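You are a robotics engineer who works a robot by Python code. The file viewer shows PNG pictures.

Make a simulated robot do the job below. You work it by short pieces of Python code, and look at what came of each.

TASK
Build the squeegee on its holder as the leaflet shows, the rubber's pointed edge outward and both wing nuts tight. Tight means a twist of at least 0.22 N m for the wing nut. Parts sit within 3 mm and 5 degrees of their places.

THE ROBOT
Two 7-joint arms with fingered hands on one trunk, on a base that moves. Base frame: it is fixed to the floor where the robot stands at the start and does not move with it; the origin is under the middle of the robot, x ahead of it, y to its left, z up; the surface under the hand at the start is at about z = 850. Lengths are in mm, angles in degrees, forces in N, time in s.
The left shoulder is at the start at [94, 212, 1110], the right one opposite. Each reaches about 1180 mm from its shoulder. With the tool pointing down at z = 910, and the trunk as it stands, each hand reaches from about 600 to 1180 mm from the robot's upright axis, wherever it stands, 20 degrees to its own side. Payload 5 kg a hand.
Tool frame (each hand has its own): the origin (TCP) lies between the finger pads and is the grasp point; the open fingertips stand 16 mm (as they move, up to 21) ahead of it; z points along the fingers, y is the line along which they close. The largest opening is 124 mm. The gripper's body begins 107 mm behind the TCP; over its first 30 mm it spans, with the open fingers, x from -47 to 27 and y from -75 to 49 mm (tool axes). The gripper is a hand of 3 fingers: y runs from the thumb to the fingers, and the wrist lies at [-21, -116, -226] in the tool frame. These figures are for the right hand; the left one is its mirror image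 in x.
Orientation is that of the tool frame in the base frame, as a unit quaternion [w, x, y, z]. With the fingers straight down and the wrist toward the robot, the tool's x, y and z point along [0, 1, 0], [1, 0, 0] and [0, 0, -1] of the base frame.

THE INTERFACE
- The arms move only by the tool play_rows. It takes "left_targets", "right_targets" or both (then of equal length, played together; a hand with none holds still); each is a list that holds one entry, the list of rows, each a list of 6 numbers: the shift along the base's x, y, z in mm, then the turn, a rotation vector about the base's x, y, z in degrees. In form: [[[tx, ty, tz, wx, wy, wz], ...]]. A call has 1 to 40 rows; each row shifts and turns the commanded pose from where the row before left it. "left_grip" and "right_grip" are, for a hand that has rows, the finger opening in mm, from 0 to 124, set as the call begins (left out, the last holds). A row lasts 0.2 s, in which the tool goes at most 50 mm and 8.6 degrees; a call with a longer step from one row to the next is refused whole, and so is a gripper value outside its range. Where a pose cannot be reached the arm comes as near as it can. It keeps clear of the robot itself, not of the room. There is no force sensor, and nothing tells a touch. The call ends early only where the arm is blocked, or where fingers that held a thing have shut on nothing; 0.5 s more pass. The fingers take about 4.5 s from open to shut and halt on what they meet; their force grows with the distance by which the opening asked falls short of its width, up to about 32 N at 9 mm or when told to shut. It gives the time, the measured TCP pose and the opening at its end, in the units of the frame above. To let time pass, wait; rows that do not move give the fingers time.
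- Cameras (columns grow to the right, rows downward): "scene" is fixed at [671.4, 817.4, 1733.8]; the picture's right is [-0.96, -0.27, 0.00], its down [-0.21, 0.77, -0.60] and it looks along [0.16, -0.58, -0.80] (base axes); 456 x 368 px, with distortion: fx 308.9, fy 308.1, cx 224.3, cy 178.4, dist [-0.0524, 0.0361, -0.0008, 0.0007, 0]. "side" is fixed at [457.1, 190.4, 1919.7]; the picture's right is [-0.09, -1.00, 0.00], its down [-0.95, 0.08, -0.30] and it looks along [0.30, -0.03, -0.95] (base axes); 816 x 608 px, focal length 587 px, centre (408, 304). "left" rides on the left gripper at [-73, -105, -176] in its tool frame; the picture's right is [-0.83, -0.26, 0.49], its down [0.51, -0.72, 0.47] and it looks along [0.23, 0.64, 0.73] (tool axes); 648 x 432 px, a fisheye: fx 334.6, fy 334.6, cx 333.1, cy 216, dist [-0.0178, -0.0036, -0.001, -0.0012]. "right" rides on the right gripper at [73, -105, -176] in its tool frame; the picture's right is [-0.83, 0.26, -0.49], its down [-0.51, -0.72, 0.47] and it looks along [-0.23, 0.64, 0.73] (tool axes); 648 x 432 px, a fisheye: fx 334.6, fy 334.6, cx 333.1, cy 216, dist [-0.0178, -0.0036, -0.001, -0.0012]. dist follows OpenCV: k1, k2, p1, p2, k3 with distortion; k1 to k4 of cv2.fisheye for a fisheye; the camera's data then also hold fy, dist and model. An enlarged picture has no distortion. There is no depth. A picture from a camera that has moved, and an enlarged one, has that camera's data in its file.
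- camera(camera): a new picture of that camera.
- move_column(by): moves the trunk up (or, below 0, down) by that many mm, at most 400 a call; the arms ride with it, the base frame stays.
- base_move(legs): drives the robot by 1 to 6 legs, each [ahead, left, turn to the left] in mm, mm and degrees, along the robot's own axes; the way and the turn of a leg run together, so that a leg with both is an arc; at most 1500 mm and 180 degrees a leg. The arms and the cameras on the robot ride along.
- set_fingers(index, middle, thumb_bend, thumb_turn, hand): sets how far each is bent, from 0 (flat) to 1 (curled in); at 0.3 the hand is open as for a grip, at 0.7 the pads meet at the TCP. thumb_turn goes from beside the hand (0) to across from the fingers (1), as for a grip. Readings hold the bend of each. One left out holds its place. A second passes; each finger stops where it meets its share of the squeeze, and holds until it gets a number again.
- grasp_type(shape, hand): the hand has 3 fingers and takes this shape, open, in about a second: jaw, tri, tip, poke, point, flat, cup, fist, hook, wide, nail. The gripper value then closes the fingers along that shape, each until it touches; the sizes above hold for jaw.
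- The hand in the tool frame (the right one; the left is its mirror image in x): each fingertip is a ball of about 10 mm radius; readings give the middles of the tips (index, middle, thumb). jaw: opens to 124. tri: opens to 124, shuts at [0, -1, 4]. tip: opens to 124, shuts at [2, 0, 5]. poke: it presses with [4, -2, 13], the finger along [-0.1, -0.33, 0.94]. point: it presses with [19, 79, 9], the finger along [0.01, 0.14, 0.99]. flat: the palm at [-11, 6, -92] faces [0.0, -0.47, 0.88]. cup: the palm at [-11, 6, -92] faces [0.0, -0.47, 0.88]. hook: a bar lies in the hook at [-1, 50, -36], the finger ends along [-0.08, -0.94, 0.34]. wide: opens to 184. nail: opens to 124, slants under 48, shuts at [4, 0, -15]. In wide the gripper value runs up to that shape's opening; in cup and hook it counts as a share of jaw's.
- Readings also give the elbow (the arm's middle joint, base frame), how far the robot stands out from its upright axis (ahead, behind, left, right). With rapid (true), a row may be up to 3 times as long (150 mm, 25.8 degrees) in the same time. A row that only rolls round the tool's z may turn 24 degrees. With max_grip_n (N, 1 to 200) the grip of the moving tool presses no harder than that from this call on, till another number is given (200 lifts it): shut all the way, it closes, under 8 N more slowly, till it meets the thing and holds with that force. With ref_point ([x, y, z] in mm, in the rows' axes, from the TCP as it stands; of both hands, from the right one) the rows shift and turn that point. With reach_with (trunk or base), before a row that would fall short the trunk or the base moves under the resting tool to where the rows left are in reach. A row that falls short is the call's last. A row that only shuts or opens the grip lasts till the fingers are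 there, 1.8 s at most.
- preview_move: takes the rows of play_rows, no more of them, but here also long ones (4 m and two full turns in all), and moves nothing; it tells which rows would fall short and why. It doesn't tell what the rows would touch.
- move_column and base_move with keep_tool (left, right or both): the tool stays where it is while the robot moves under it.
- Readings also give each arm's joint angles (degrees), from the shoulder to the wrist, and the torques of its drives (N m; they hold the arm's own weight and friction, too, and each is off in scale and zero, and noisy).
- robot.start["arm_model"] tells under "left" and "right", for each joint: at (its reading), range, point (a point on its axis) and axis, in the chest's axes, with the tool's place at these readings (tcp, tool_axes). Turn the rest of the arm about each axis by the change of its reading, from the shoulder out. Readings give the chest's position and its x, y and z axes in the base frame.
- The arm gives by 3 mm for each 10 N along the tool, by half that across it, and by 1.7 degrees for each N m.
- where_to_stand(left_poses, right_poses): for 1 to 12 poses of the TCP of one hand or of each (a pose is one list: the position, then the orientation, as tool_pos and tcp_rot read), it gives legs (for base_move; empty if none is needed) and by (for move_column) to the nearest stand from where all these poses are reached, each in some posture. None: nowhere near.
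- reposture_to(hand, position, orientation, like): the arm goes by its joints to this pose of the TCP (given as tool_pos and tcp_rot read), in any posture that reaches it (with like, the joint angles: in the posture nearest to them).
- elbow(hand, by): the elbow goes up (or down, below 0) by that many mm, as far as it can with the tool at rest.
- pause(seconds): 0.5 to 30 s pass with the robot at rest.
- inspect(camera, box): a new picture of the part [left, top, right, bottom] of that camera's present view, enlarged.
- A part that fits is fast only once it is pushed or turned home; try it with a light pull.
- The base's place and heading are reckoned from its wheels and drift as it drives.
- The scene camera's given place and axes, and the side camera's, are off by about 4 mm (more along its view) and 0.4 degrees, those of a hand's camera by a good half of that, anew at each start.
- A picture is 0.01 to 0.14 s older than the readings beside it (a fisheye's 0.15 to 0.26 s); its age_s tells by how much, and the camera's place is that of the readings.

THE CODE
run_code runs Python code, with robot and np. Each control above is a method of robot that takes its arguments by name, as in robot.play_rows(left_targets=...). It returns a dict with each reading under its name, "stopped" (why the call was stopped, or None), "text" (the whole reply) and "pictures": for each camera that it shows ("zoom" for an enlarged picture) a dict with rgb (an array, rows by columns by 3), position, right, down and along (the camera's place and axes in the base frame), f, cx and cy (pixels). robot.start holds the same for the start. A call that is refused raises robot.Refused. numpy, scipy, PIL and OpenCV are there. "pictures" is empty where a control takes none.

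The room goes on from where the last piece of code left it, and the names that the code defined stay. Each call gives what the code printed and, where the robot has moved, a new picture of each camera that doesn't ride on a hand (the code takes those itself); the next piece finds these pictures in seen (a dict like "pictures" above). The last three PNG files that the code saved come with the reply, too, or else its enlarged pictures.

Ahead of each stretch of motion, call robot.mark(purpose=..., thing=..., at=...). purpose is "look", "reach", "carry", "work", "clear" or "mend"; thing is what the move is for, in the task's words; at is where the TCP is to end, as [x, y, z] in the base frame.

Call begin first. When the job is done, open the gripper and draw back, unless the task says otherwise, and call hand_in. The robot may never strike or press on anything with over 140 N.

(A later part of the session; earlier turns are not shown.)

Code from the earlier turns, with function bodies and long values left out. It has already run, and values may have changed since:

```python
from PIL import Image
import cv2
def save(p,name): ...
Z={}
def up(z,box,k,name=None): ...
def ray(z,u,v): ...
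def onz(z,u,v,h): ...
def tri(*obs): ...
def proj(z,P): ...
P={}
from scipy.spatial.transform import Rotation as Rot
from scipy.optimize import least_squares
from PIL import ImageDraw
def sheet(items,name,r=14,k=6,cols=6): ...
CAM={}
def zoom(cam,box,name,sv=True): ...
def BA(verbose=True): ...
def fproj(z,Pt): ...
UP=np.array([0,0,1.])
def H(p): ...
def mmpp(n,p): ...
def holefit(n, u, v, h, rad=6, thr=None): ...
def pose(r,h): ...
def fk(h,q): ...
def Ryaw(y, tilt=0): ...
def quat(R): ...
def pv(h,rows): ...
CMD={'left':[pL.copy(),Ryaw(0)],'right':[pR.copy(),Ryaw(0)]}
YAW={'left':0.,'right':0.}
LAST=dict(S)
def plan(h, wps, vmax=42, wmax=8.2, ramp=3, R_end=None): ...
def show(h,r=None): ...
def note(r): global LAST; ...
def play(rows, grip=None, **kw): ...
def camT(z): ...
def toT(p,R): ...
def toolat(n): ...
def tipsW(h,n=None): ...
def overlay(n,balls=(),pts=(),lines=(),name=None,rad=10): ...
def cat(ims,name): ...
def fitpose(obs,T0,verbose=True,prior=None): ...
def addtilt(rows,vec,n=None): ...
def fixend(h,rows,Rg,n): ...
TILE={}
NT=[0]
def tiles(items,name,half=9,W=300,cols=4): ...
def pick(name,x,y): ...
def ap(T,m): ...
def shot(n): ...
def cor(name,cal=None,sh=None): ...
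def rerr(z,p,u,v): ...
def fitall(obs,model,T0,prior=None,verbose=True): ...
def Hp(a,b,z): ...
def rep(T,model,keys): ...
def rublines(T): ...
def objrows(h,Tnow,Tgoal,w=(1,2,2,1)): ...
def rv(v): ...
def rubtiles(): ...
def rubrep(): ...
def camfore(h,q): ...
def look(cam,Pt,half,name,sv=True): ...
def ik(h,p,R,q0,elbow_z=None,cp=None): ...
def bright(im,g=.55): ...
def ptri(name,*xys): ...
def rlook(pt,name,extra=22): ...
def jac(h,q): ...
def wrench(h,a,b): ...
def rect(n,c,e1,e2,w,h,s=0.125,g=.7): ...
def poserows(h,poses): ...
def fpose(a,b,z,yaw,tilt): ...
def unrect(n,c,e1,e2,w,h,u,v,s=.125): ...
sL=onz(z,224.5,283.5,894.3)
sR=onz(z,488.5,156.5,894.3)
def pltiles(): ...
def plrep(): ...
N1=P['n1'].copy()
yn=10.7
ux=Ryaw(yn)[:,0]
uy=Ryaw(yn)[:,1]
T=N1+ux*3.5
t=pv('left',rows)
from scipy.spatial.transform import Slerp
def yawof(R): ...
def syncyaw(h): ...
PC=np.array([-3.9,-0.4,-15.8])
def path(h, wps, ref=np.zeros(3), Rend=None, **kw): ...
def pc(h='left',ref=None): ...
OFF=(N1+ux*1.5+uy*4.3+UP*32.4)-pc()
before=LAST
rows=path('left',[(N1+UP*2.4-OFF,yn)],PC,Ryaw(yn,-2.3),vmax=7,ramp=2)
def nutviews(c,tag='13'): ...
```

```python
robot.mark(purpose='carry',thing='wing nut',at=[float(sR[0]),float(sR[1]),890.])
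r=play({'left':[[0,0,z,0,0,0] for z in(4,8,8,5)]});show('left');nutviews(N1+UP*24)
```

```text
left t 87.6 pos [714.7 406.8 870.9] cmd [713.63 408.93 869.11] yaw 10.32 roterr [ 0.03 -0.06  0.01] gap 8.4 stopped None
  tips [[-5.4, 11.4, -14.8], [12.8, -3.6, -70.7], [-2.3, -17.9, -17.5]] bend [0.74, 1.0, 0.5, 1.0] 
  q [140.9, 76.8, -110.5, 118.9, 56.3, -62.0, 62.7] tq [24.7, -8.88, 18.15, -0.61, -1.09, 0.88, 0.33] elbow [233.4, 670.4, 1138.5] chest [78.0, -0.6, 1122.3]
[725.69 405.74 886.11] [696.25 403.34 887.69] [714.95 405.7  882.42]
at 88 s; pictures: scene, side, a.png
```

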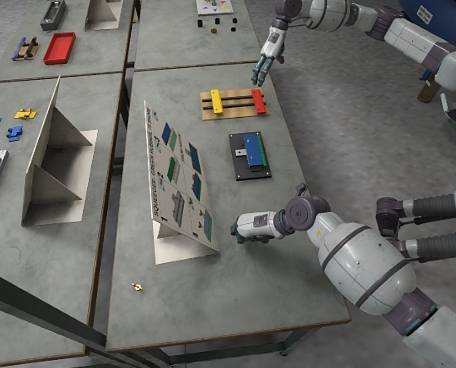

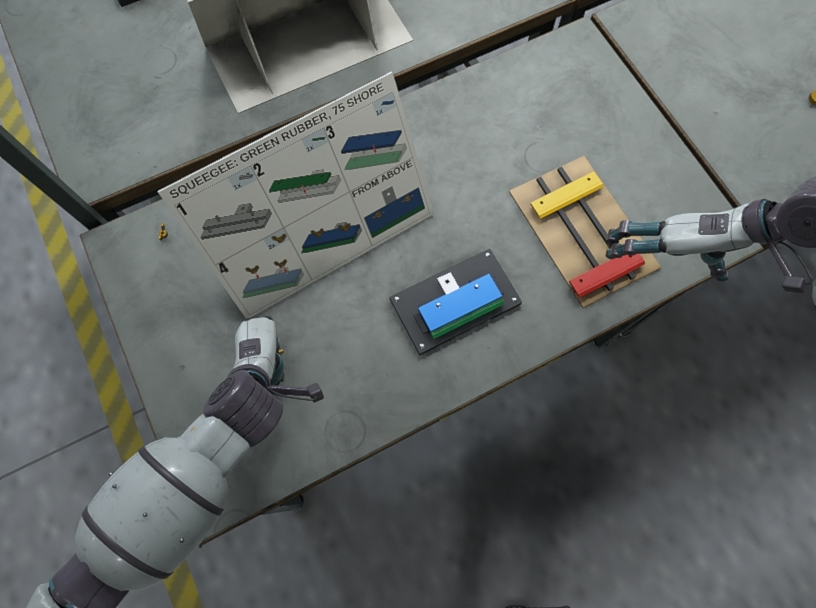

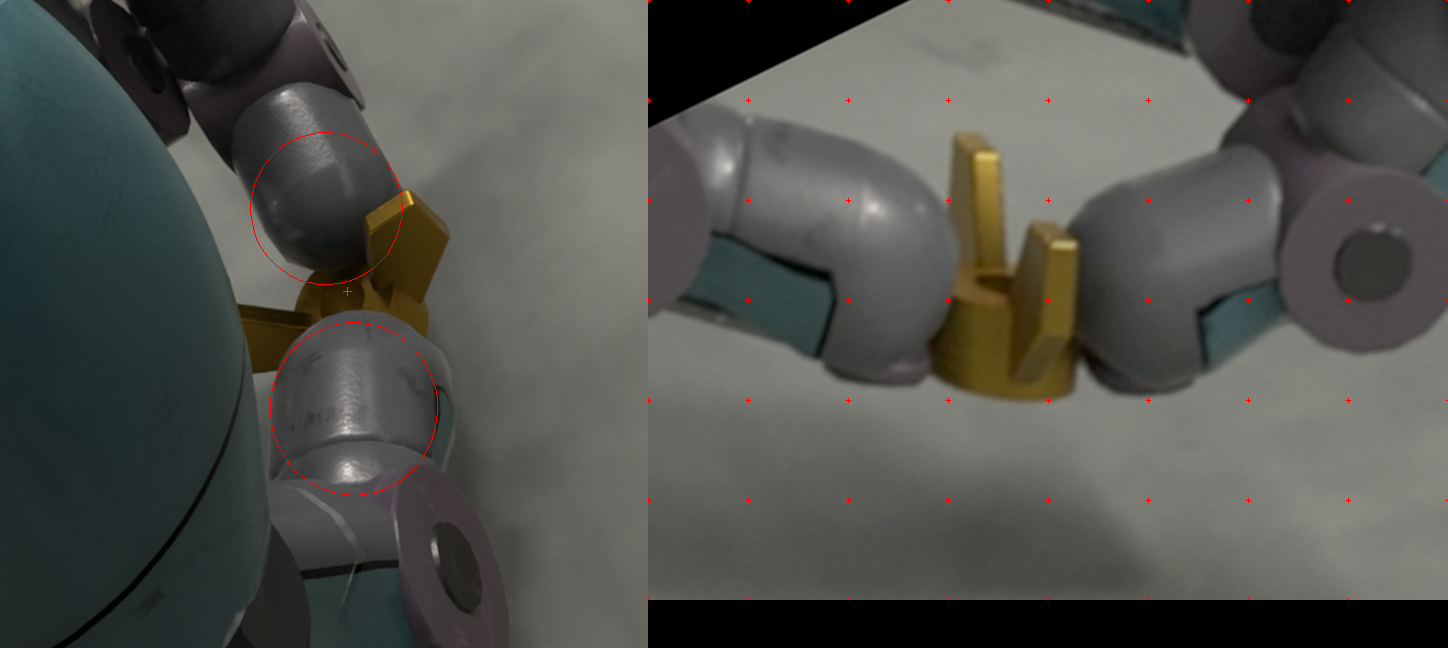

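```python
NP=dict(R=7.8,Hb=9.4,t=1.45,w=[(4.8,0),(10.2,9.6),(16.6,9.6),(18.2,4.0),(7.0,-8.0)])
def nutparts(NP):
    a=np.linspace(0,2*np.pi,32,endpoint=False)
    boss=np.array([(NP['R']*np.cos(t),NP['R']*np.sin(t),z) for z in(0,-NP['Hb']) for t in a])
    return [boss]+[np.array([(s*r,y,z) for y in(-NP['t'],NP['t']) for r,z in NP['w']]) for s in(1,-1)]
from scipy.spatial import ConvexHull
def goldpts(n,c,rad=24,step=3):
    a=cv2.GaussianBlur(np.asarray(Z[n]['rgb']).astype(np.float32),(0,0),0.8)
    m=((a[...,0]-a[...,2]>0.30*a[...,0]+4)&(a[...,0]>a[...,1]*0.98)).astype(np.uint8)
    m=cv2.morphologyEx(m,cv2.MORPH_OPEN,np.ones((3,3),np.uint8))
    cs,_=cv2.findContours(m,cv2.RETR_EXTERNAL,cv2.CHAIN_APPROX_NONE);cs=[k[:,0] for k in cs if len(k)>30]
    if not cs:return np.zeros((0,2))
    p=np.concatenate(cs)[::step].astype(float)
    return p[np.linalg.norm(p-proj(cor(n),c),axis=1)*mmpp(n,c)<rad*1.25]
def sdist(z,T,parts,p):
    D=[]
    for v in parts:
        e=ConvexHull(proj(z,v@T[:3,:3].T+T[:3,3])).equations;D.append((p@e[:,:2].T+e[:,2]).max(1))
    return np.min(D,0)
def fitnut(names,T0,free=(),prior=(3,3,3,6,6,15),verbose=True,offs=2.5):
    parts=nutparts(NP);G={n:goldpts(n,T0[:3,3]) for n in names};names=[n for n in names if len(G[n])>8];C={n:cor(n) for n in names};K={n:mmpp(n,T0[:3,3]) for n in names};free=[n for n in free if n in names]
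    def mk(x): return toT(T0[:3,3]+x[:3],rv(x[3:6])@T0[:3,:3])
    def raw(x):
        T=mk(x);return [sdist(C[n],T,parts,G[n]-(x[6+2*free.index(n):8+2*free.index(n)]/K[n] if n in free else 0))*K[n] for n in names]
    x=np.zeros(6+2*len(free));pr=np.r_[prior,[offs]*2*len(free)]
    for c in(3,2,1.3,.9,.6,.45,.4,.4):
        W=[np.where(d<0,np.clip(1-(d/c)**2,0,1),1/np.sqrt(1+(d/(2*c))**4))/np.sqrt(len(d)/12) for d in raw(x)]
        s=least_squares(lambda x:np.r_[np.concatenate([d*w for d,w in zip(raw(x),W)])/.15,x/pr],x,max_nfev=8);x=s.x
    T=mk(x);ims=[]
    for n,d in zip(names,raw(x)):
        o=x[6+2*free.index(n):8+2*free.index(n)]/K[n] if n in free else np.zeros(2)
        u,v=proj(C[n],T[:3,3]);k=200/(26/K[n]);M=np.array([[k,0,200-k*u],[0,k,200-k*v]])
        im=bright(Image.fromarray(cv2.warpAffine(np.asarray(Z[n]['rgb']).astype(np.uint8),M,(400,400),flags=cv2.INTER_CUBIC)),.75);dr=ImageDraw.Draw(im)
        for vv in parts:
            q=proj(C[n],vv@T[:3,:3].T+T[:3,3])+o;h=ConvexHull(q).vertices;dr.line([tuple(q[i]*k+M[:,2]) for i in list(h)+[h[0]]],fill=(0,255,255))
        for s_ in(sL,sR):
            a,b=proj(C[n],s_)*k+M[:,2];dr.line([a-3,b,a+3,b],fill=(255,0,0));dr.line([a,b-3,a,b+3],fill=(255,0,0))
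        dr.text((2,2),CAM[n],fill=(255,0,255));ims.append(im)
        if verbose:print(n,len(d),'inl',round(float(np.mean(np.abs(d)<.3)),2),'off',o*K[n])
    cat(ims,'nf')
    if verbose:print('sd',np.sqrt(np.diag(np.linalg.inv(s.jac.T@s.jac)))[:6])
    return T
def nutrep(T,s=None):
    b=ap(T,(0,0,-NP['Hb']));ax=T[:3,2]
    print('top',T[:3,3],'bottom',b,'' if s is None else ('rel stud',(b-s).round(2)),'lean x,y',np.degrees(ax[:2]),'wing',round(np.degrees(np.arctan2(T[1,0],T[0,0])),1))
# calibrate the shape on the start pictures
views=[('n1','n1',100.7),('s_n1','n1',100.7),('r0_n1','n1',100.7),('n2','n2',-8)]
GP=[goldpts(n,P[k]) for n,k,_ in views]
def f(x):
    q=dict(R=x[0],Hb=x[1],t=x[2],w=[(x[3],0),(x[4],x[5]),(x[6],x[5]),(x[7],x[8]),(7.0,x[9])]);pa=nutparts(q)
    return np.concatenate([sdist(cor(n),toT(P[k],rv(UP*y)),pa,g)*mmpp(n,P[k]) for (n,k,y),g in zip(views,GP)])
x=least_squares(f,[7.8,9.4,1.45,4.8,10.2,9.6,16.6,18.2,4,-8],loss='cauchy',f_scale=.2).x;print(x)
NP=dict(R=x[0],Hb=x[1],t=x[2],w=[(x[3],0),(x[4],x[5]),(x[6],x[5]),(x[7],x[8]),(7.0,x[9])])
c=N1+UP*24.5;look('side',c,45,'d13',0);look('scene',c,40,'s13',0)
TN=fitnut(['l13','r13','d13','s13'],toT(c+[-1,0,0],rv(UP*104)),free=['l13','r13']);nutrep(TN)
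```

```text
[ 7.51  8.86  1.6   5.9  10.4   9.34 17.02 16.73  1.1  -6.56]
l13 221 inl 0.51 off [0.49 0.74]
r13 82 inl 0.52 off [-2.34 -0.12]
d13 100 inl 0.6 off [0. 0.]
s13 17 inl 0.53 off [0. 0.]
sd [0.09 0.09 0.24 0.39 0.53 0.23]
top [713.35 405.85 884.7 ] bottom [712.71 405.59 875.86]  lean x,y [4.11 1.7 ] wing 104.4
at 88 s; pictures: nf.png
```

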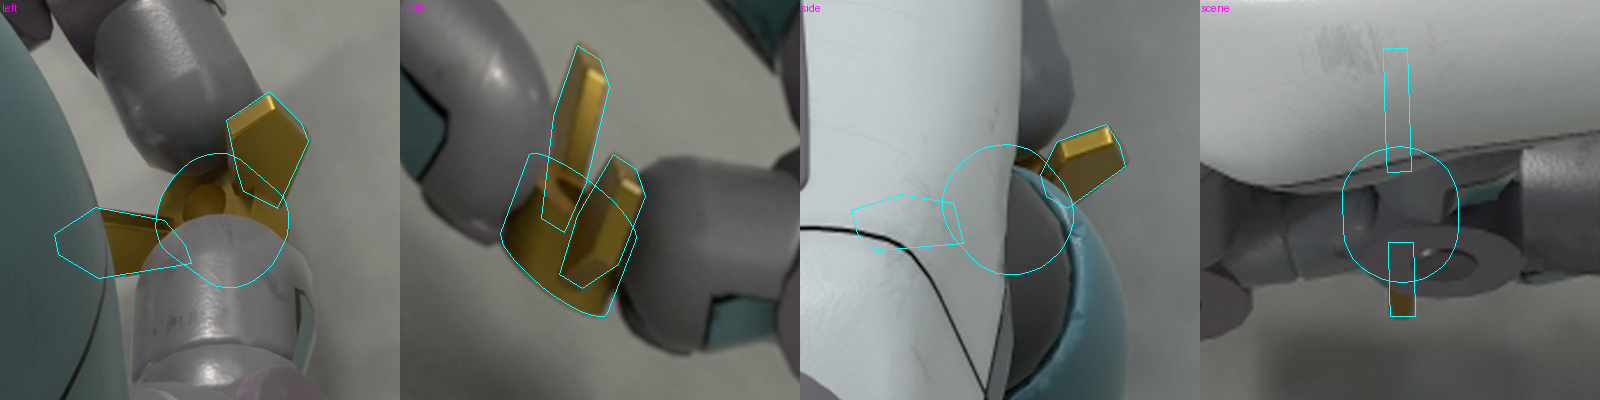

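```python
def upright(T):
    ax=T[:3,2];v=np.cross(ax,UP);return rv(v/np.linalg.norm(v)*np.degrees(np.arcsin(np.linalg.norm(v))))
NB=CMD['left'][1].T@(ap(TN,(0,0,-NP['Hb']))-CMD['left'][0]);print(NB)
INN=np.linalg.inv(toT(*CMD['left']))@TN
Rg=upright(TN)@CMD['left'][1];y1=14.;Rg=rv(UP*(y1-yawof(Rg)))@Rg
rows=path('left',[(Hp(200,22,908),12),(Hp(20,0,909),y1),(sR+UP*5.5,y1)],NB,Rg,vmax=40)
p_end=CMD['left'][0]+np.sum(rows,0)[:3];print(len(rows),p_end)
t=pv('left',rows);print(t);print(pv('left',rows+[[0,0,0,0,0,-15]]*18)[:300])
if t.startswith('every'):
    r=play({'left':rows});show('left');TN=toT(*CMD['left'])@INN
    c=TN[:3,3]-UP*3
    look('left',c,45,'l14',0);look('right',c,45,'r14',0);look('side',c,60,'d14',0);look('scene',c,60,'s14',0)
    cat([overlay(n,pts=[sR,sL]) for n in('l14','r14')],'a');cat([overlay(n,pts=[sR,sL]) for n in('d14','s14')],'b')
```

```text
[-3.12 -1.25 -6.81]
12 [811.58  32.53 893.23]
every row is in reach
left fingertips at the last pose, as now bent (base frame): [[824.0, 29.0, 909.0], [798.0, 41.0, 964.0], [795.0, 25.0, 909.0]]
left hand would fall short: row 27, 28, 29, 30 (row 27: joint 6, 7 at its end (1 is at the shoulder); short by 1.0 mm and 4.0 degrees; another posture of the arm reaches the last pose; with reach_with the robot looks for a place from which the rows are in reach)
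left fingertips at the last pose, as 
left t 90.4 pos [811.5  31.1 893.2] cmd [811.58  32.53 893.23] yaw 14.07 roterr [-0.12  0.16  0.02] gap 8.4 stopped None
  tips [[-5.4, 11.4, -14.8], [12.8, -3.6, -70.7], [-2.3, -17.9, -17.5]] bend [0.74, 1.0, 0.5, 1.0] 
  q [137.3, 30.2, -105.1, 106.3, 53.4, -80.9, 95.9] tq [41.41, -1.0, 18.33, -1.95, -1.47, 0.23, 0.35] elbow [516.0, 422.5, 1186.5] chest [78.1, 0.4, 1117.4]
at 90 s; pictures: scene, side, a.png, b.png
```

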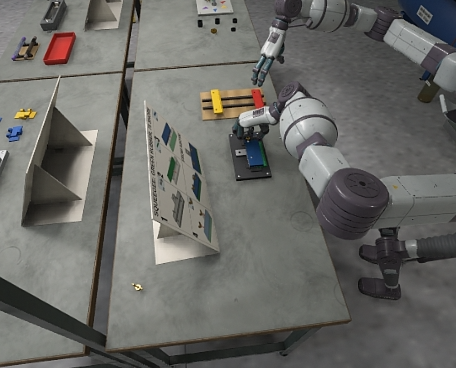

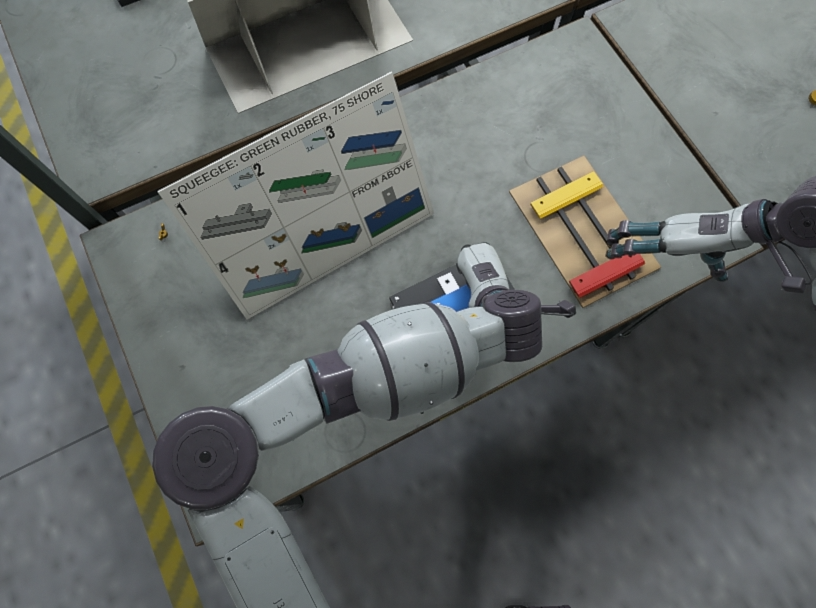

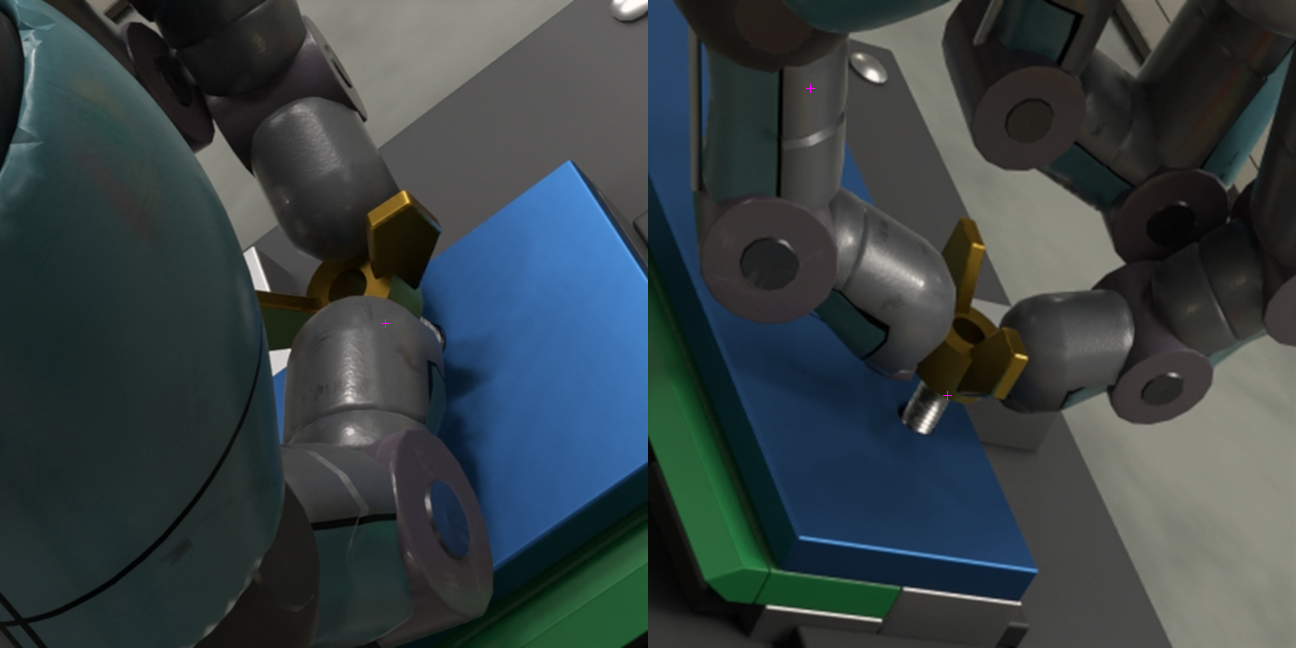

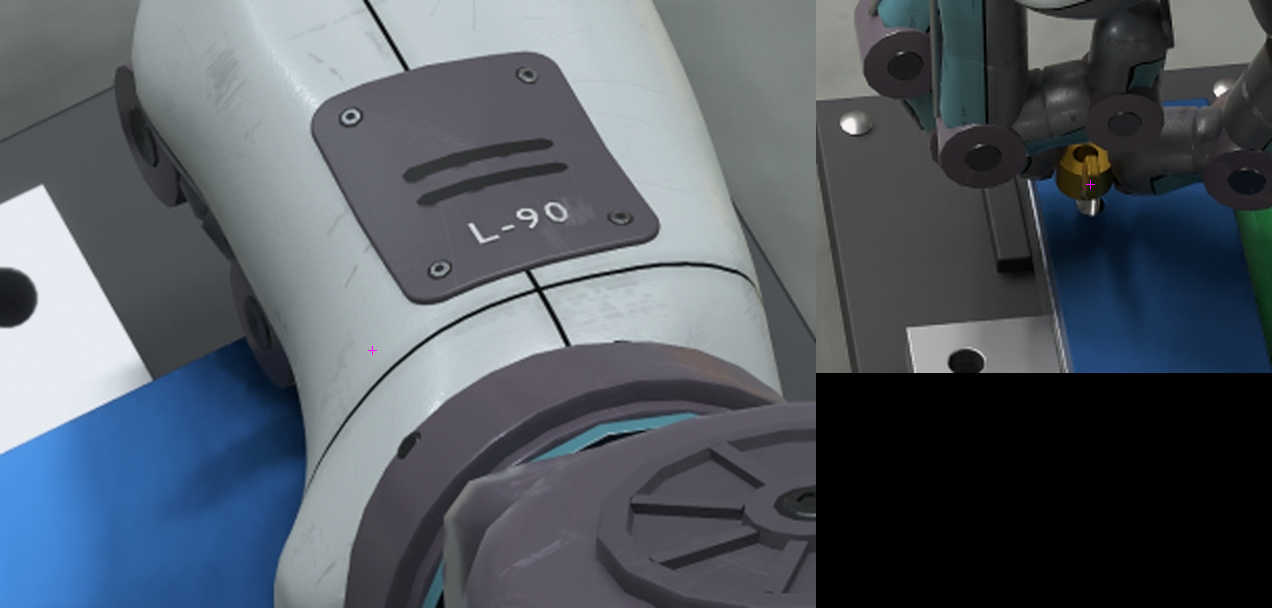

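```python
for k,(a,b) in {'qba':(-74.5,12.),'qfa':(-74.5,-37.5),'qbb':(74.5,12.5),'qfb':(74.5,-37)}.items():P[k]=Hp(a,b,886.3)
P['sL']=sL;P['sR']=sR
it=[(k,c,P[k]) for k,c in[('jigFR','right'),('jigBR','right'),('jigFL','right'),('backR','right'),('qba','right'),('qfa','right'),('sR','right'),('sR','scene'),('sL','scene'),('qbb','scene'),('qfb','scene'),('qfa','scene'),('qba','left'),('qfa','left'),('jigBR','left'),('backL','scene')]]
tiles(it,'m1')
```

```text
at 90 s; pictures: m1.png
```

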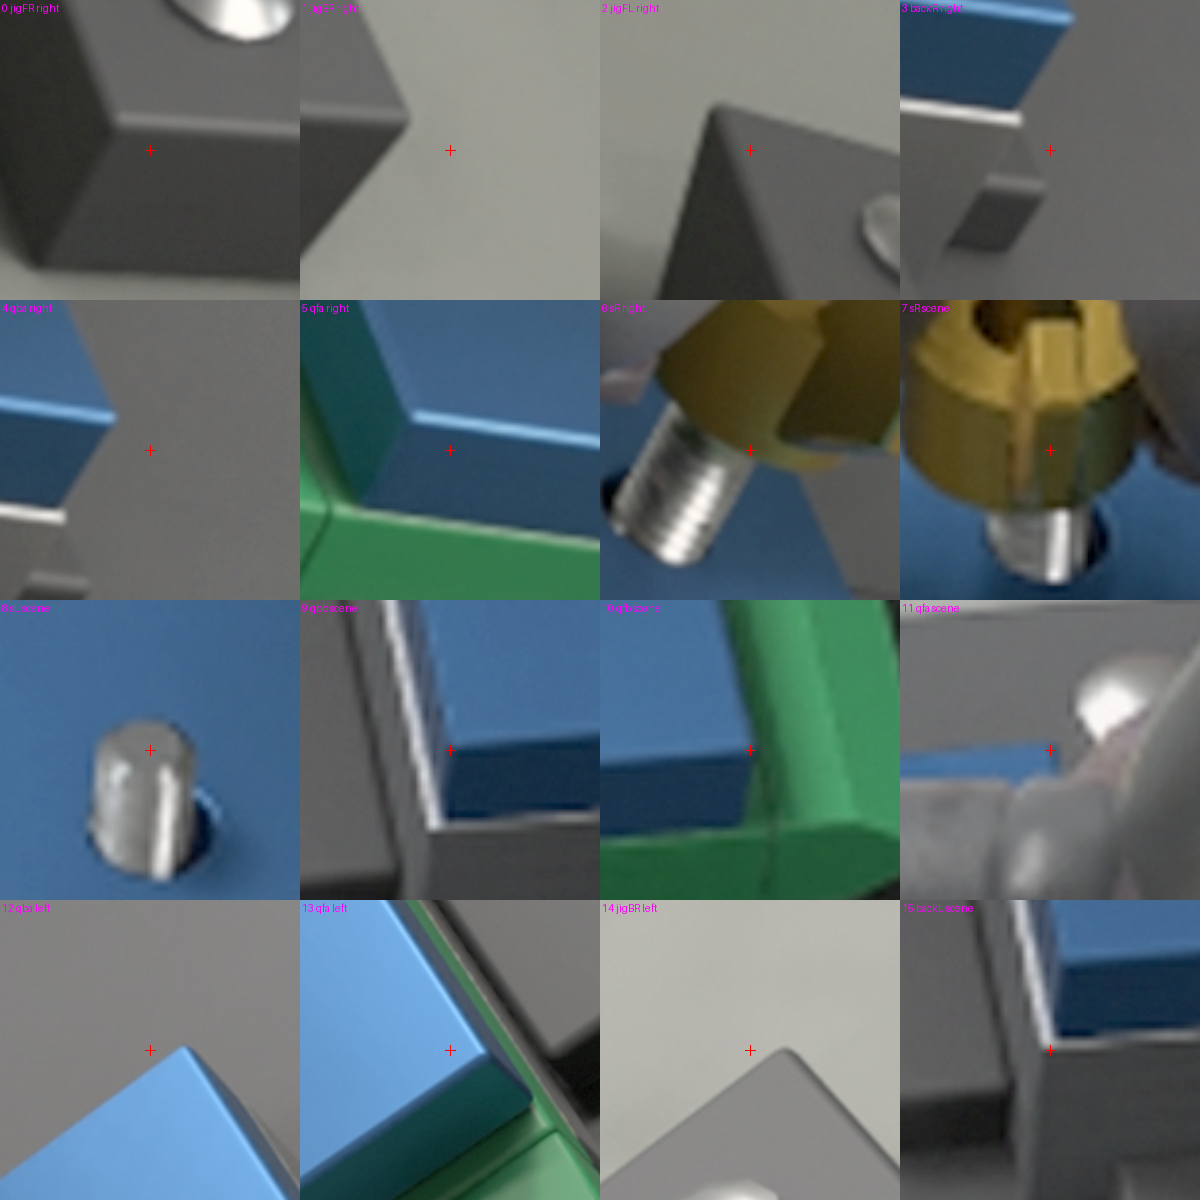

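```python
REF={}
def addref(name,x,y):
    L,W,cols=TILE[name];i=int(y//W)*cols+int(x//W);lab,n,M=L[i]
    a=cv2.warpAffine(np.asarray(Z[n]['rgb']).astype(np.uint8),M,(W,W),flags=cv2.INTER_AREA);u,v=int(x%W),int(y%W)
    REF[(lab,CAM[n])]=edge(a)[v-60:v+61,u-60:u+61];return pick(name,x,y)
def edge(a):
    a=cv2.GaussianBlur(np.log(a.astype(np.float32)+8),(0,0),2.0);g=np.sqrt((cv2.Sobel(a,-1,1,0)**2+cv2.Sobel(a,-1,0,1)**2).sum(2));return np.sqrt(g)
o1=[addref('m1',*xy) for xy in[(114,122),(411,120),(714,102)]]
fitall(o1,{},np.eye(4))
for xy in[(117,417),(412,415)]:
    k,n,u,v=addref('m1',*xy);P[k]=onz(cor(n),u,v,886.3);print(k,H(P[k]))
k,n,u,v=pick('m1',1053,742);print('scene qfa',H(onz(cor(n),u,v,886.3)),H(ptri('m1',(1053,742),(412,415))[0]))
fitall([pick('m1',*xy) for xy in[(186,1046),(488,1052),(787,1046)]],{},np.eye(4))
def axis_xy(*obs):
    M=[];b=[]
    for _,n,u,v in obs:
        o,d=ray(cor(n),u,v);e=np.array([-d[1],d[0]]);e/=np.linalg.norm(e);M.append(e);b.append(e@o[:2]);print('plane offset',e,b[-1]-e@sR[:2])
    return np.linalg.solve(M,b)
print(axis_xy(pick('m1',680,490),pick('m1',1041,545)),sR)
k,n,u,v=pick('m1',146,743);print(onz(cor(n),u,v,894.3)-sL)
TN=fitnut(['l14','r14','s14'],TN,free=['l14'],offs=.4);nutrep(TN,sR)
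```

```text
right [ 1.42  0.22 -0.27 -0.19  0.14 -0.13]
[('jigFR', 'right', 0.1), ('jigBR', 'right', 0.09), ('jigFL', 'right', 0.08)] sd [20. 20. 20.  3.  3. 10.]
qba [-74.24  12.27 886.3 ]
qfa [-74.17 -37.59 886.3 ]
scene qfa [-75.23 -37.82 886.3 ] [-74.7  -37.82 886.75]
left [-2.4   0.19  0.26  0.01  0.02  0.08]
[('qba', 'left', 0.1), ('qfa', 'left', 0.04), ('jigBR', 'left', 0.1)] sd [20. 20. 20.  3.  3. 10.]
plane offset [-0.96  0.29] -0.23267689990768758
plane offset [0.99 0.17] 0.0892633579098856
[810.55  28.59] [810.4   28.91 894.3 ]
[ 0.37 -0.56  0.  ]
l14 162 inl 0.42 off [-0.72  0.04]
r14 175 inl 0.55 off [0. 0.]
s14 64 inl 0.2 off [0. 0.]
sd [0.07 0.19 0.13 0.46 0.71 0.39]
top [811.43  30.28 905.93] bottom [811.46  30.09 897.07] ('rel stud', array([1.07, 1.18, 2.77])) lean x,y [-0.25  1.2 ] wing 107.2
at 90 s; pictures: nf.png
```

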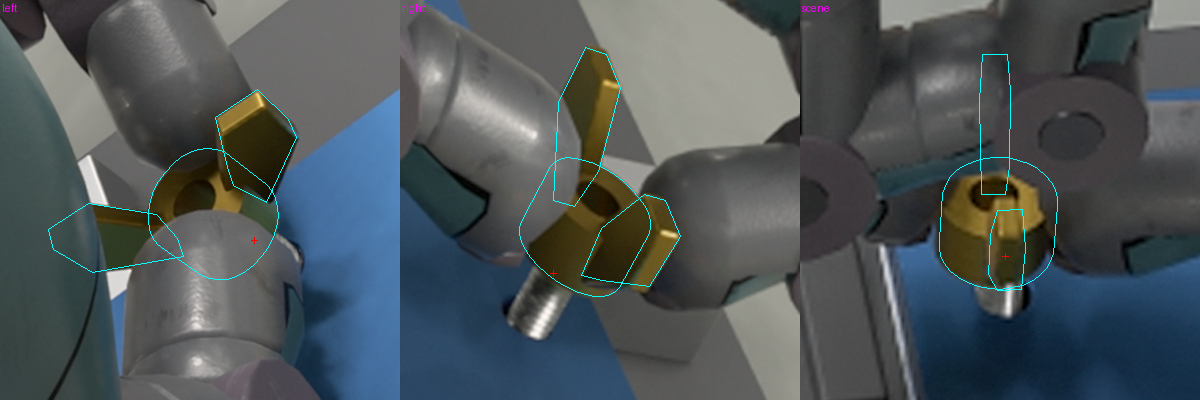

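```python
sR=np.array([810.55,28.7,894.3]);sL=sL+[.15,-.2,0]
def autoshot(cam,keys,W=300,half=9):
    obs=[]
    for k in keys:
        NT[0]+=1;n='T%d'%NT[0];look(cam,P[k],half*1.2,n,0);z=cor(n,sh={});u,v=proj(z,P[k]);s=W/2/(half/mmpp(n,P[k]));M=np.array([[s,0,W/2-s*u],[0,s,W/2-s*v]])
        e=edge(cv2.warpAffine(np.asarray(Z[n]['rgb']).astype(np.uint8),M,(W,W),flags=cv2.INTER_AREA,borderMode=cv2.BORDER_REPLICATE))
        _,sc,_,l=cv2.minMaxLoc(cv2.matchTemplate(e,REF[(k,cam)],cv2.TM_CCOEFF_NORMED))
        if sc>.72:obs.append((k,n,(l[0]+60-M[0,2])/s,(l[1]+60-M[1,2])/s))
    if obs:fitall(obs,{},np.eye(4))
    else:print('no landmarks')
def measure(T,s,left=True,**kw):
    autoshot('right',['jigFR','jigBR','jigFL','qba','qfa']);c=T[:3,3]-UP*2
    look('right',c,40,'r14',0);look('side',c,45,'d14',0);look('scene',c,42,'s14',0);names=['r14','s14','d14']
    if left:look('left',c,40,'l14',0);names.append('l14')
    T=fitnut(names,T,free=['l14'],**kw);nutrep(T,s);return T
Tg=toT(sR+UP*(NP['Hb']+0.8)-[.25,0,0],upright(TN)@TN[:3,:3])
r=play({'left':objrows('left',TN,Tg,w=(1,1))});show('left');TN=measure(Tg,sR)
```

```text
shift [-1.18 -1.31 -1.92] turn [ 1.2   0.25 -0.  ]
left t 91.1 pos [812.1  31.8 892. ] cmd [810.4   31.22 891.31] yaw 14.07 roterr [-0.09 -0.01 -0.16] gap 8.4 stopped None
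  tips [[-5.4, 11.4, -14.8], [12.8, -3.6, -70.7], [-2.3, -17.9, -17.5]] bend [0.74, 1.0, 0.5, 1.0] 
  q [137.4, 29.7, -105.4, 106.3, 53.6, -81.8, 95.5] tq [42.79, -1.48, 19.25, -1.98, -1.52, 0.0, 0.38] elbow [521.7, 418.0, 1190.2] chest [78.3, 0.2, 1117.4]
right [ 1.06 -0.33 -0.47 -0.2   0.14 -0.14]
[('jigFR', 'right', 0.11), ('jigBR', 'right', 0.09), ('jigFL', 'right', 0.09), ('qba', 'right', 0.02), ('qfa', 'right', 0.02)] sd [20. 20. 20.  3.  3. 10.]
r14 166 inl 0.49 off [0. 0.]
s14 72 inl 0.18 off [0. 0.]
l14 189 inl 0.44 off [-0.08  0.5 ]
sd [0.09 0.12 0.09 0.46 0.71 0.43]
top [810.81  27.64 903.62] bottom [810.37  27.65 894.77] ('rel stud', array([-0.18, -1.05,  0.47])) lean x,y [ 2.87 -0.05] wing 107.3
at 91 s; pictures: scene, side, nf.png
```

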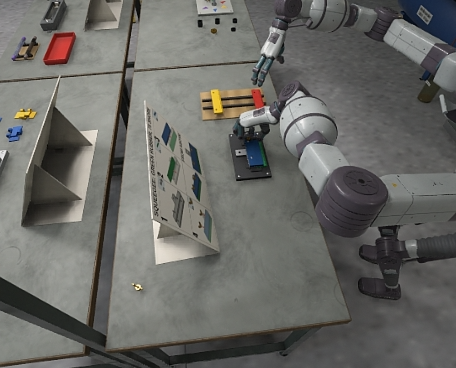

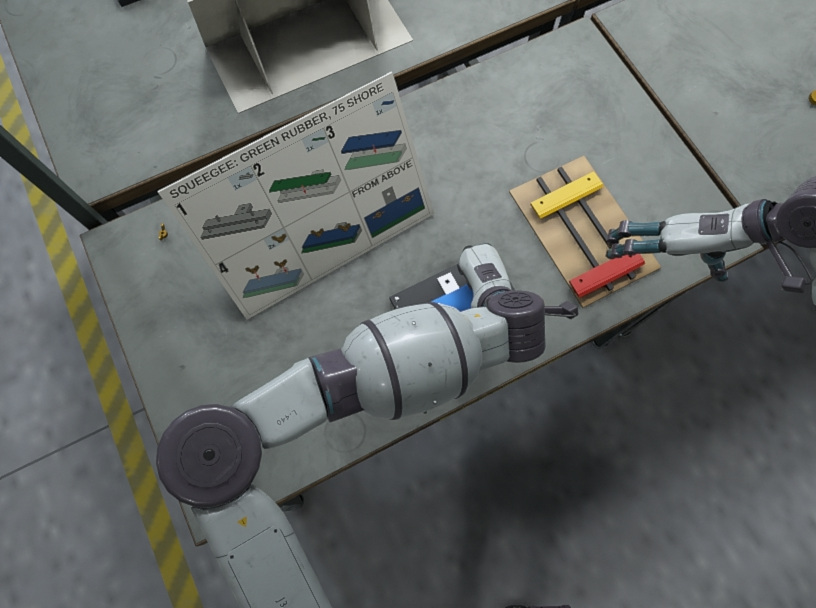

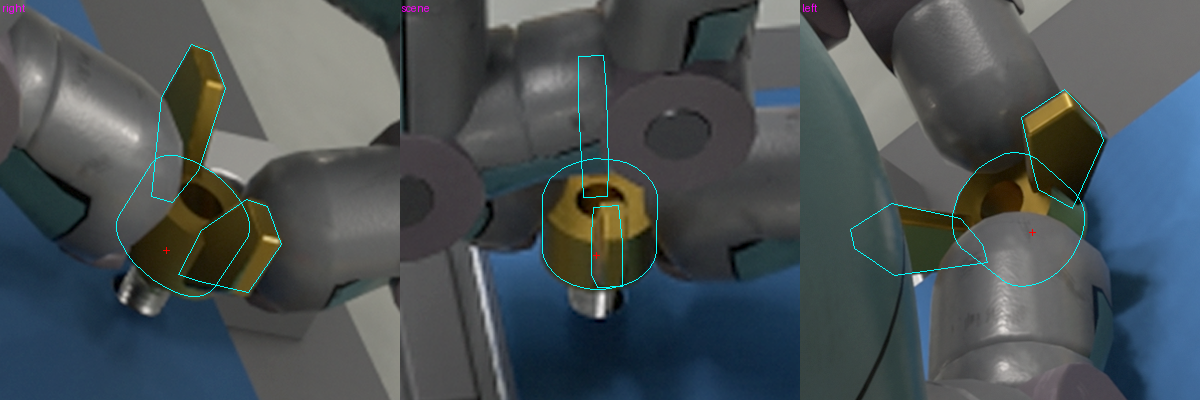

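```python
before=LAST
r=play({'left':[[0.05,0.5,-0.5,0,0,0],[0,0.2,-1.2,0,0,0],[0,0,-1.2,0,0,0]]});show('left');print(wrench('left',before,LAST))
TN[:3,3]+=[0,.8,-2];TN=measure(TN,sR,prior=(3,3,3,2,2,5))
```

```text
left t 92.0 pos [812.3  31.7 887.4] cmd [810.45  31.92 888.41] yaw 14.07 roterr [-0.09 -0.01 -0.16] gap 8.3 stopped None
  tips [[-5.4, 11.4, -14.8], [12.8, -3.6, -70.7], [-2.3, -17.9, -17.5]] bend [0.74, 1.0, 0.5, 1.0] 
  q [137.1, 29.8, -105.4, 106.3, 53.3, -81.8, 95.6] tq [42.41, -1.69, 18.27, -2.02, -1.24, 0.02, 0.29] elbow [519.9, 418.2, 1184.4] chest [78.2, 0.4, 1117.4]
[-0.61  0.16  1.19 -0.06 -0.27  0.01]
right [ 1.28 -0.09 -0.17 -0.18  0.14 -0.15]
[('jigFR', 'right', 0.11), ('jigBR', 'right', 0.08), ('jigFL', 'right', 0.08), ('qba', 'right', 0.0), ('qfa', 'right', 0.02)] sd [20. 20. 20.  3.  3. 10.]
r14 163 inl 0.48 off [0. 0.]
s14 67 inl 0.15 off [0. 0.]
l14 187 inl 0.47 off [0.42 1.53]
sd [0.08 0.16 0.11 0.45 0.75 0.41]
top [810.24  29.56 901.23] bottom [809.76  29.38 892.38] ('rel stud', array([-0.79,  0.68, -1.92])) lean x,y [3.06 1.17] wing 107.2
at 92 s; pictures: scene, side, nf.png
```

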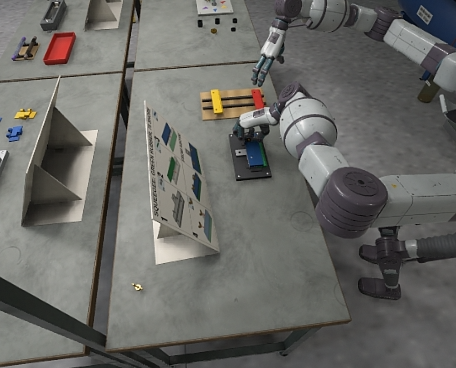

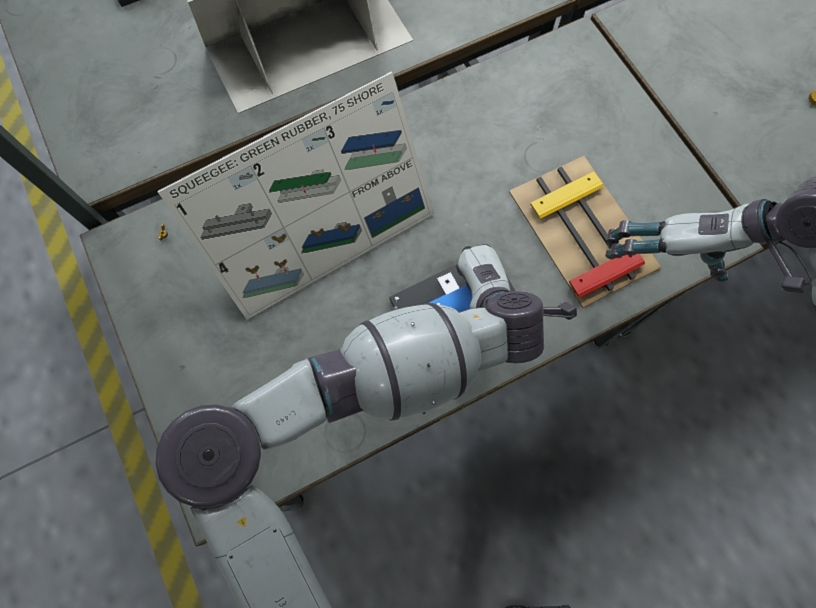

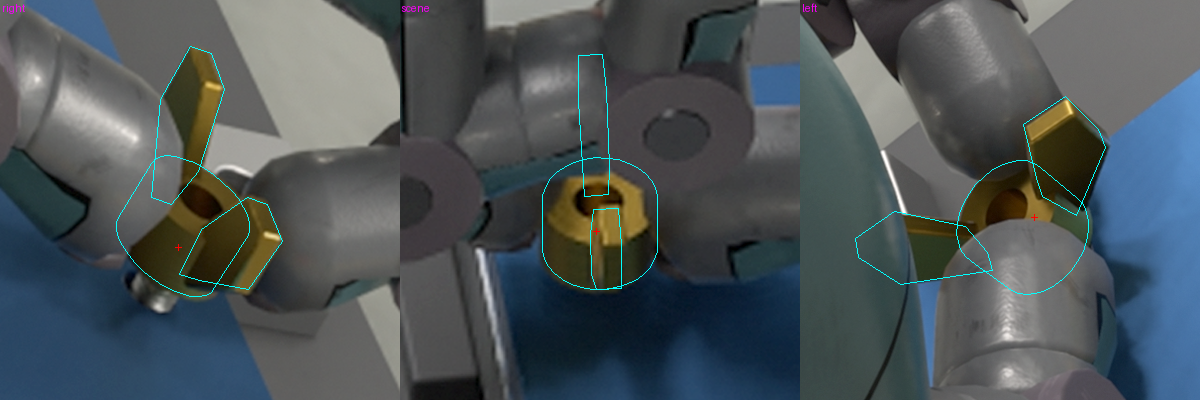

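```python
def nut_in_tool(T):
    z=cor('l14');T2=fitnut(['l14'],T,prior=(2,2,2,.3,.3,.5),verbose=False)
    return ap(np.linalg.inv(toolat('l14')),ap(T2,(0,0,-6)))
nb=nut_in_tool(TN);print(nb,ap(INN,(0,0,-6)))
REFN=(nb+np.array([-3.85,-2.5,nb[2]]))/2
def turnrows(h,ref,angs,dz=0,shift=np.zeros(3)):
    p,R=CMD[h];c=p+R@ref;a=np.cumsum(angs);poses=[]
    for x in a:
        R2=rv(UP*x)@R;poses.append((c+(UP*dz+shift)*x/a[-1]-R2@ref,R2))
    return poserows(h,poses)
robot.mark(purpose='work',thing='wing nut',at=[float(x) for x in CMD['left'][0]])
rows=turnrows('left',REFN,[-2,-4,-7]+[-8.4]*7+[-6,-3],dz=-.3);rows[0][2]-=.7;rows[1][2]-=.5
r=play({'left':rows});show('left')
TN=toT(TN[:3,3]-UP*.5,rv(UP*-80.8)@TN[:3,:3]);TN=measure(TN,sR,prior=(3,3,3,3,3,8))
```

```text
[-2.7  -1.95 -6.63] [-3.07 -0.91 -9.65]
left t 94.7 pos [813.4  27.5 888.8] cmd [812.82  26.44 886.91] yaw -66.73 roterr [-0.31 -0.43 -0.17] gap 6.8 stopped None
  tips [[-5.4, 11.4, -14.8], [12.8, -3.6, -70.7], [-3.2, -17.8, -15.8]] bend [0.74, 1.0, 0.5, 1.0] 
  q [131.5, 40.5, -99.7, 94.9, 105.7, -40.8, -19.7] tq [40.72, -3.67, 18.77, -0.64, 0.26, 1.33, 0.3] elbow [477.4, 494.3, 1139.9] chest [78.0, 0.5, 1117.6]
right [ 1.62  0.05  0.11 -0.19  0.06 -0.14]
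[('jigFR', 'right', 0.28), ('jigBR', 'right', 0.06), ('jigFL', 'right', 0.14), ('qba', 'right', 0.2), ('qfa', 'right', 0.24)] sd [20. 20. 20.  3.  3. 10.]
r14 120 inl 0.46 off [0. 0.]
s14 18 inl 0.0 off [0. 0.]
d14 185 inl 0.15 off [0. 0.]
l14 242 inl 0.24 off [-0.28 -2.84]
sd [0.11 0.18 0.16 0.95 0.66 0.37]
top [810.34  29.8  899.69] bottom [809.78  30.2  890.85] ('rel stud', array([-0.77,  1.5 , -3.45])) lean x,y [ 3.63 -2.59] wing 46.4
at 95 s; pictures: scene, side, nf.png
```

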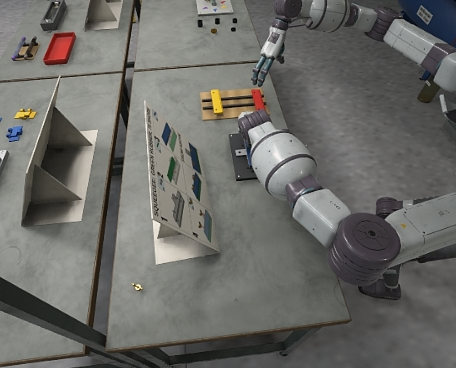

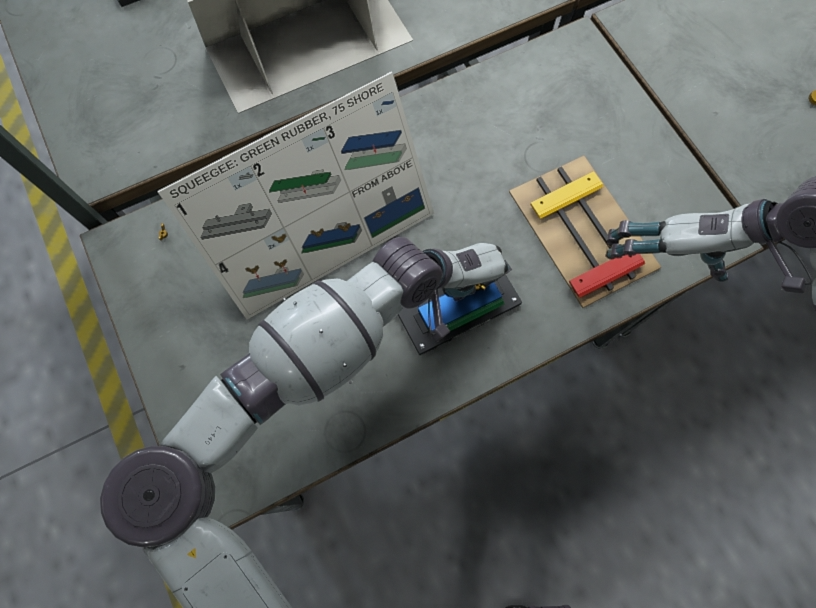

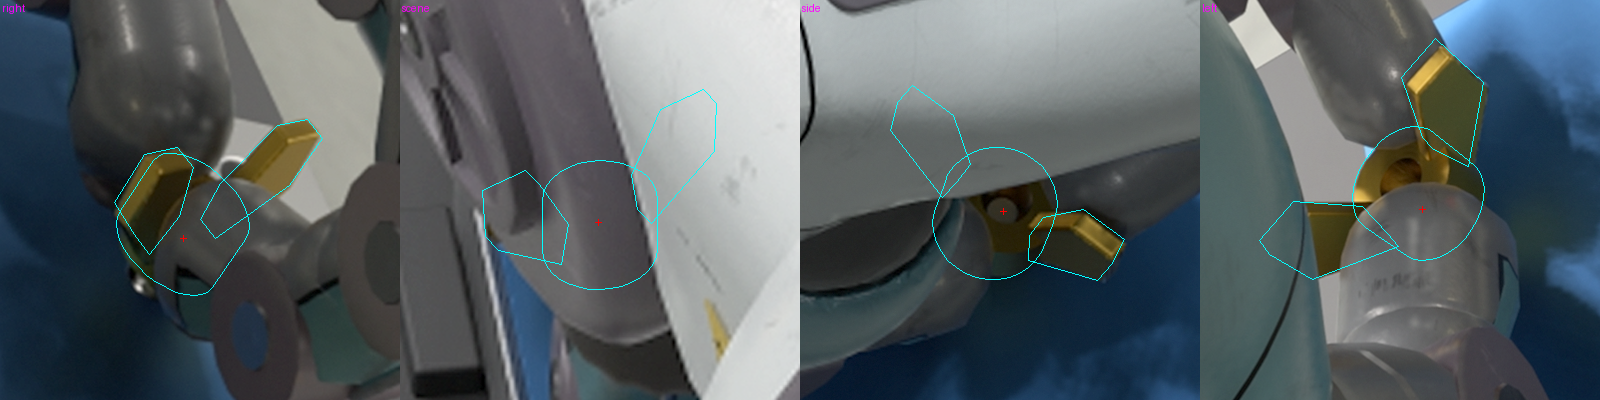

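```python
def onstud(s,z0,w0,names=('r14','d14'),take=True):
    if take:
        autoshot('right',['jigFR','jigBR','jigFL']);c=np.r_[s[:2],z0]
        look('right',c,38,'r14',0);look('side',c,40,'d14',0);look('scene',c,40,'s14',0);look('left',c,38,'l14',0)
    T=fitnut(list(names),toT(np.r_[s[:2],z0],rv(UP*w0)),free=['l14'],prior=(.15,.15,3,.1,.1,20),verbose=False);nutrep(T,s);return T
TN=onstud(sR,900.5,55,('r14','d14','l14'))
cat([bright(overlay(n,pts=[sR]),.75) for n in('d14','l14')],'a');bright(overlay('r14',pts=[sR]),.75).save('b.png')
```

```text
right [ 0.93 -0.06  0.02 -0.19  0.13 -0.13]
[('jigFR', 'right', 0.1), ('jigBR', 'right', 0.08), ('jigFL', 'right', 0.08)] sd [20. 20. 20.  3.  3. 10.]
top [810.45  28.77 900.07] bottom [810.45  28.77 891.21] ('rel stud', array([-0.1 ,  0.07, -3.09])) lean x,y [0.   0.01] wing 46.5
at 95 s; pictures: nf.png, a.png, b.png
```

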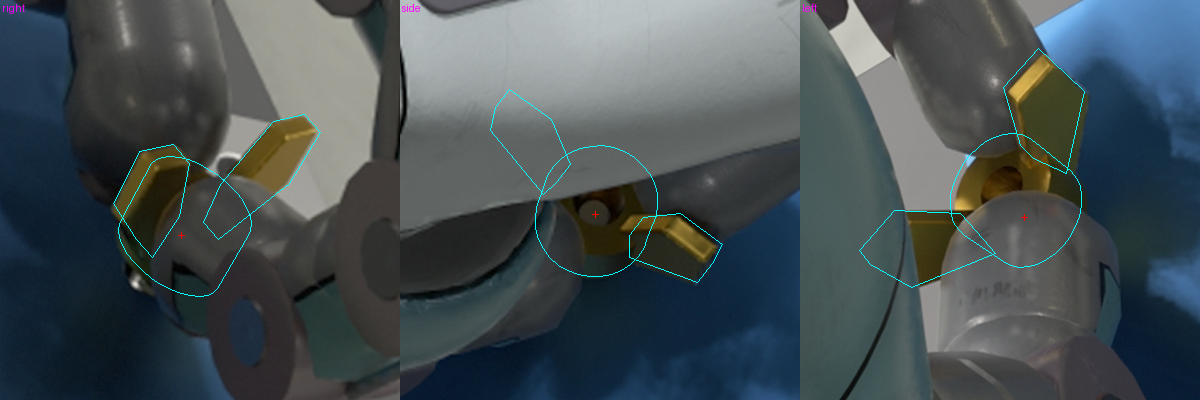

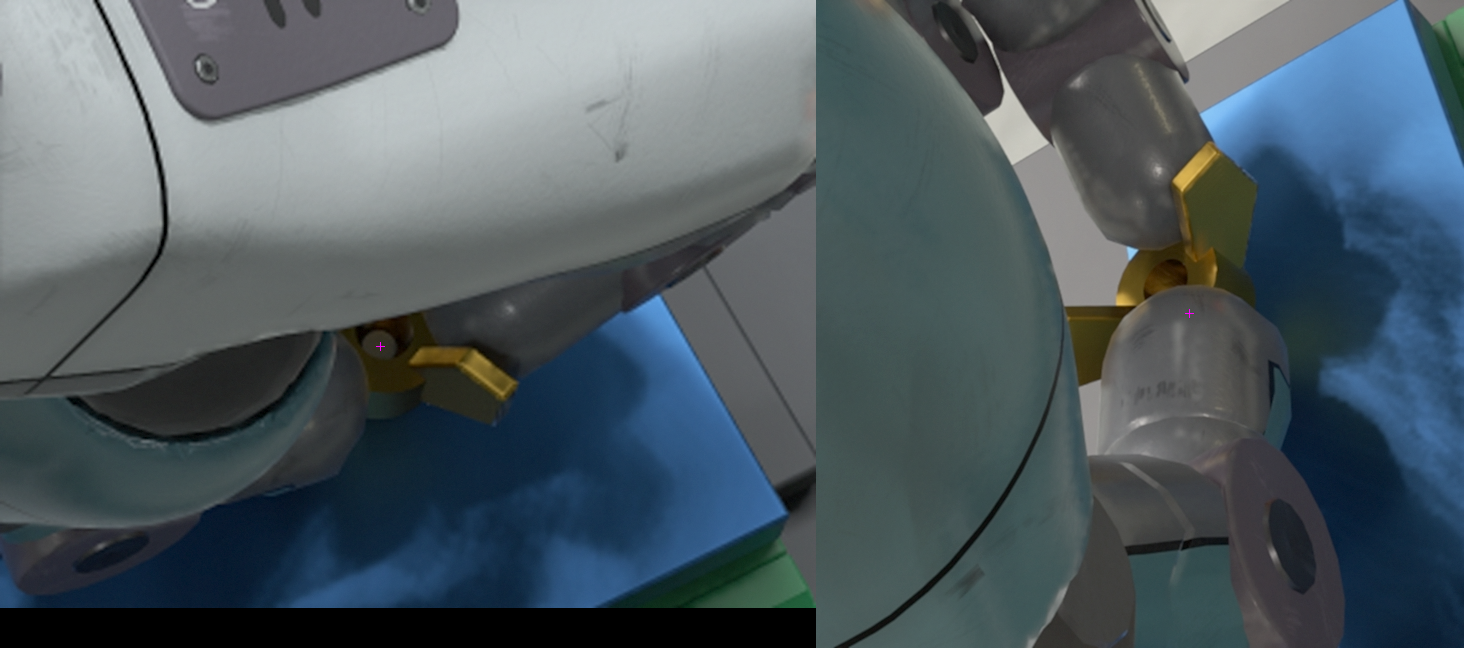

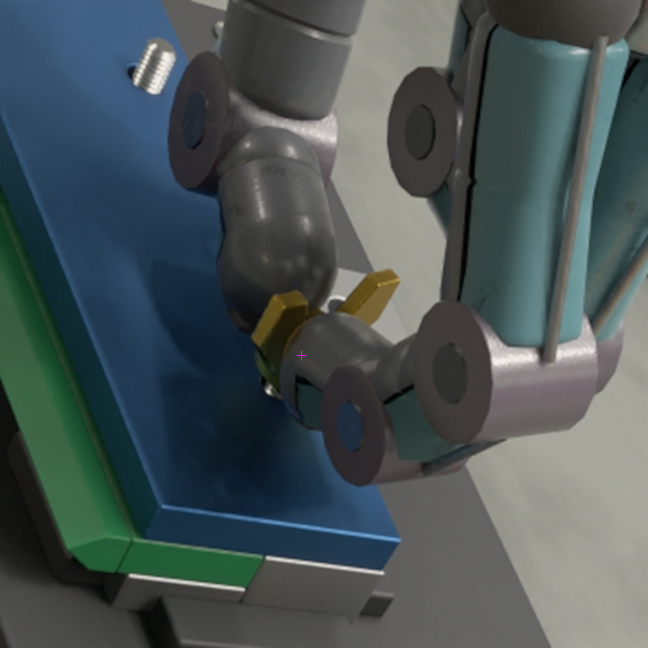

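```python
rows=turnrows('left',REFN,[-3,-6]+[-8.4]*13+[-6,-3],dz=-.35)
t=pv('left',rows);print(t[:200])
if t.startswith('every'):
    r=play({'left':rows});show('left')
    TN=onstud(sR,899.7,46.5-127+10,('r14','d14'))
    cat([bright(overlay(n,pts=[sR]),.75) for n in('d14','r14')],'a')
```

```text
every row is in reach
left fingertips at the last pose, as now bent (base frame): [[797.0, 34.0, 903.0], [814.0, 12.0, 958.0], [825.0, 25.0, 901.0]]
left t 98.6 pos [805.1  25.1 889. ] cmd [804.67  25.1  886.56] yaw -193.93 roterr [-0.41  0.03 -0.13] gap 7.4 stopped None
  tips [[-5.9, 10.8, -14.7], [12.8, -3.6, -70.7], [-3.6, -18.1, -16.2]] bend [0.75, 1.0, 0.5, 1.0] 
  q [138.5, 2.0, -127.6, 46.0, 143.8, -115.1, -159.0] tq [47.51, 0.49, 8.36, -7.01, 0.61, -0.68, 0.18] elbow [564.5, 202.4, 1194.0] chest [77.8, 0.3, 1117.7]
right [ 1.56 -0.75 -0.57 -0.17  0.18 -0.16]
[('jigFR', 'right', 0.13), ('jigBR', 'right', 0.11), ('jigFL', 'right', 0.1)] sd [20. 20. 20.  3.  3. 10.]
top [810.56  28.69 899.39] bottom [810.56  28.69 890.53] ('rel stud', array([ 0.01, -0.01, -3.77])) lean x,y [0.01 0.01] wing -75.4
at 99 s; pictures: scene, side, nf.png, a.png
```

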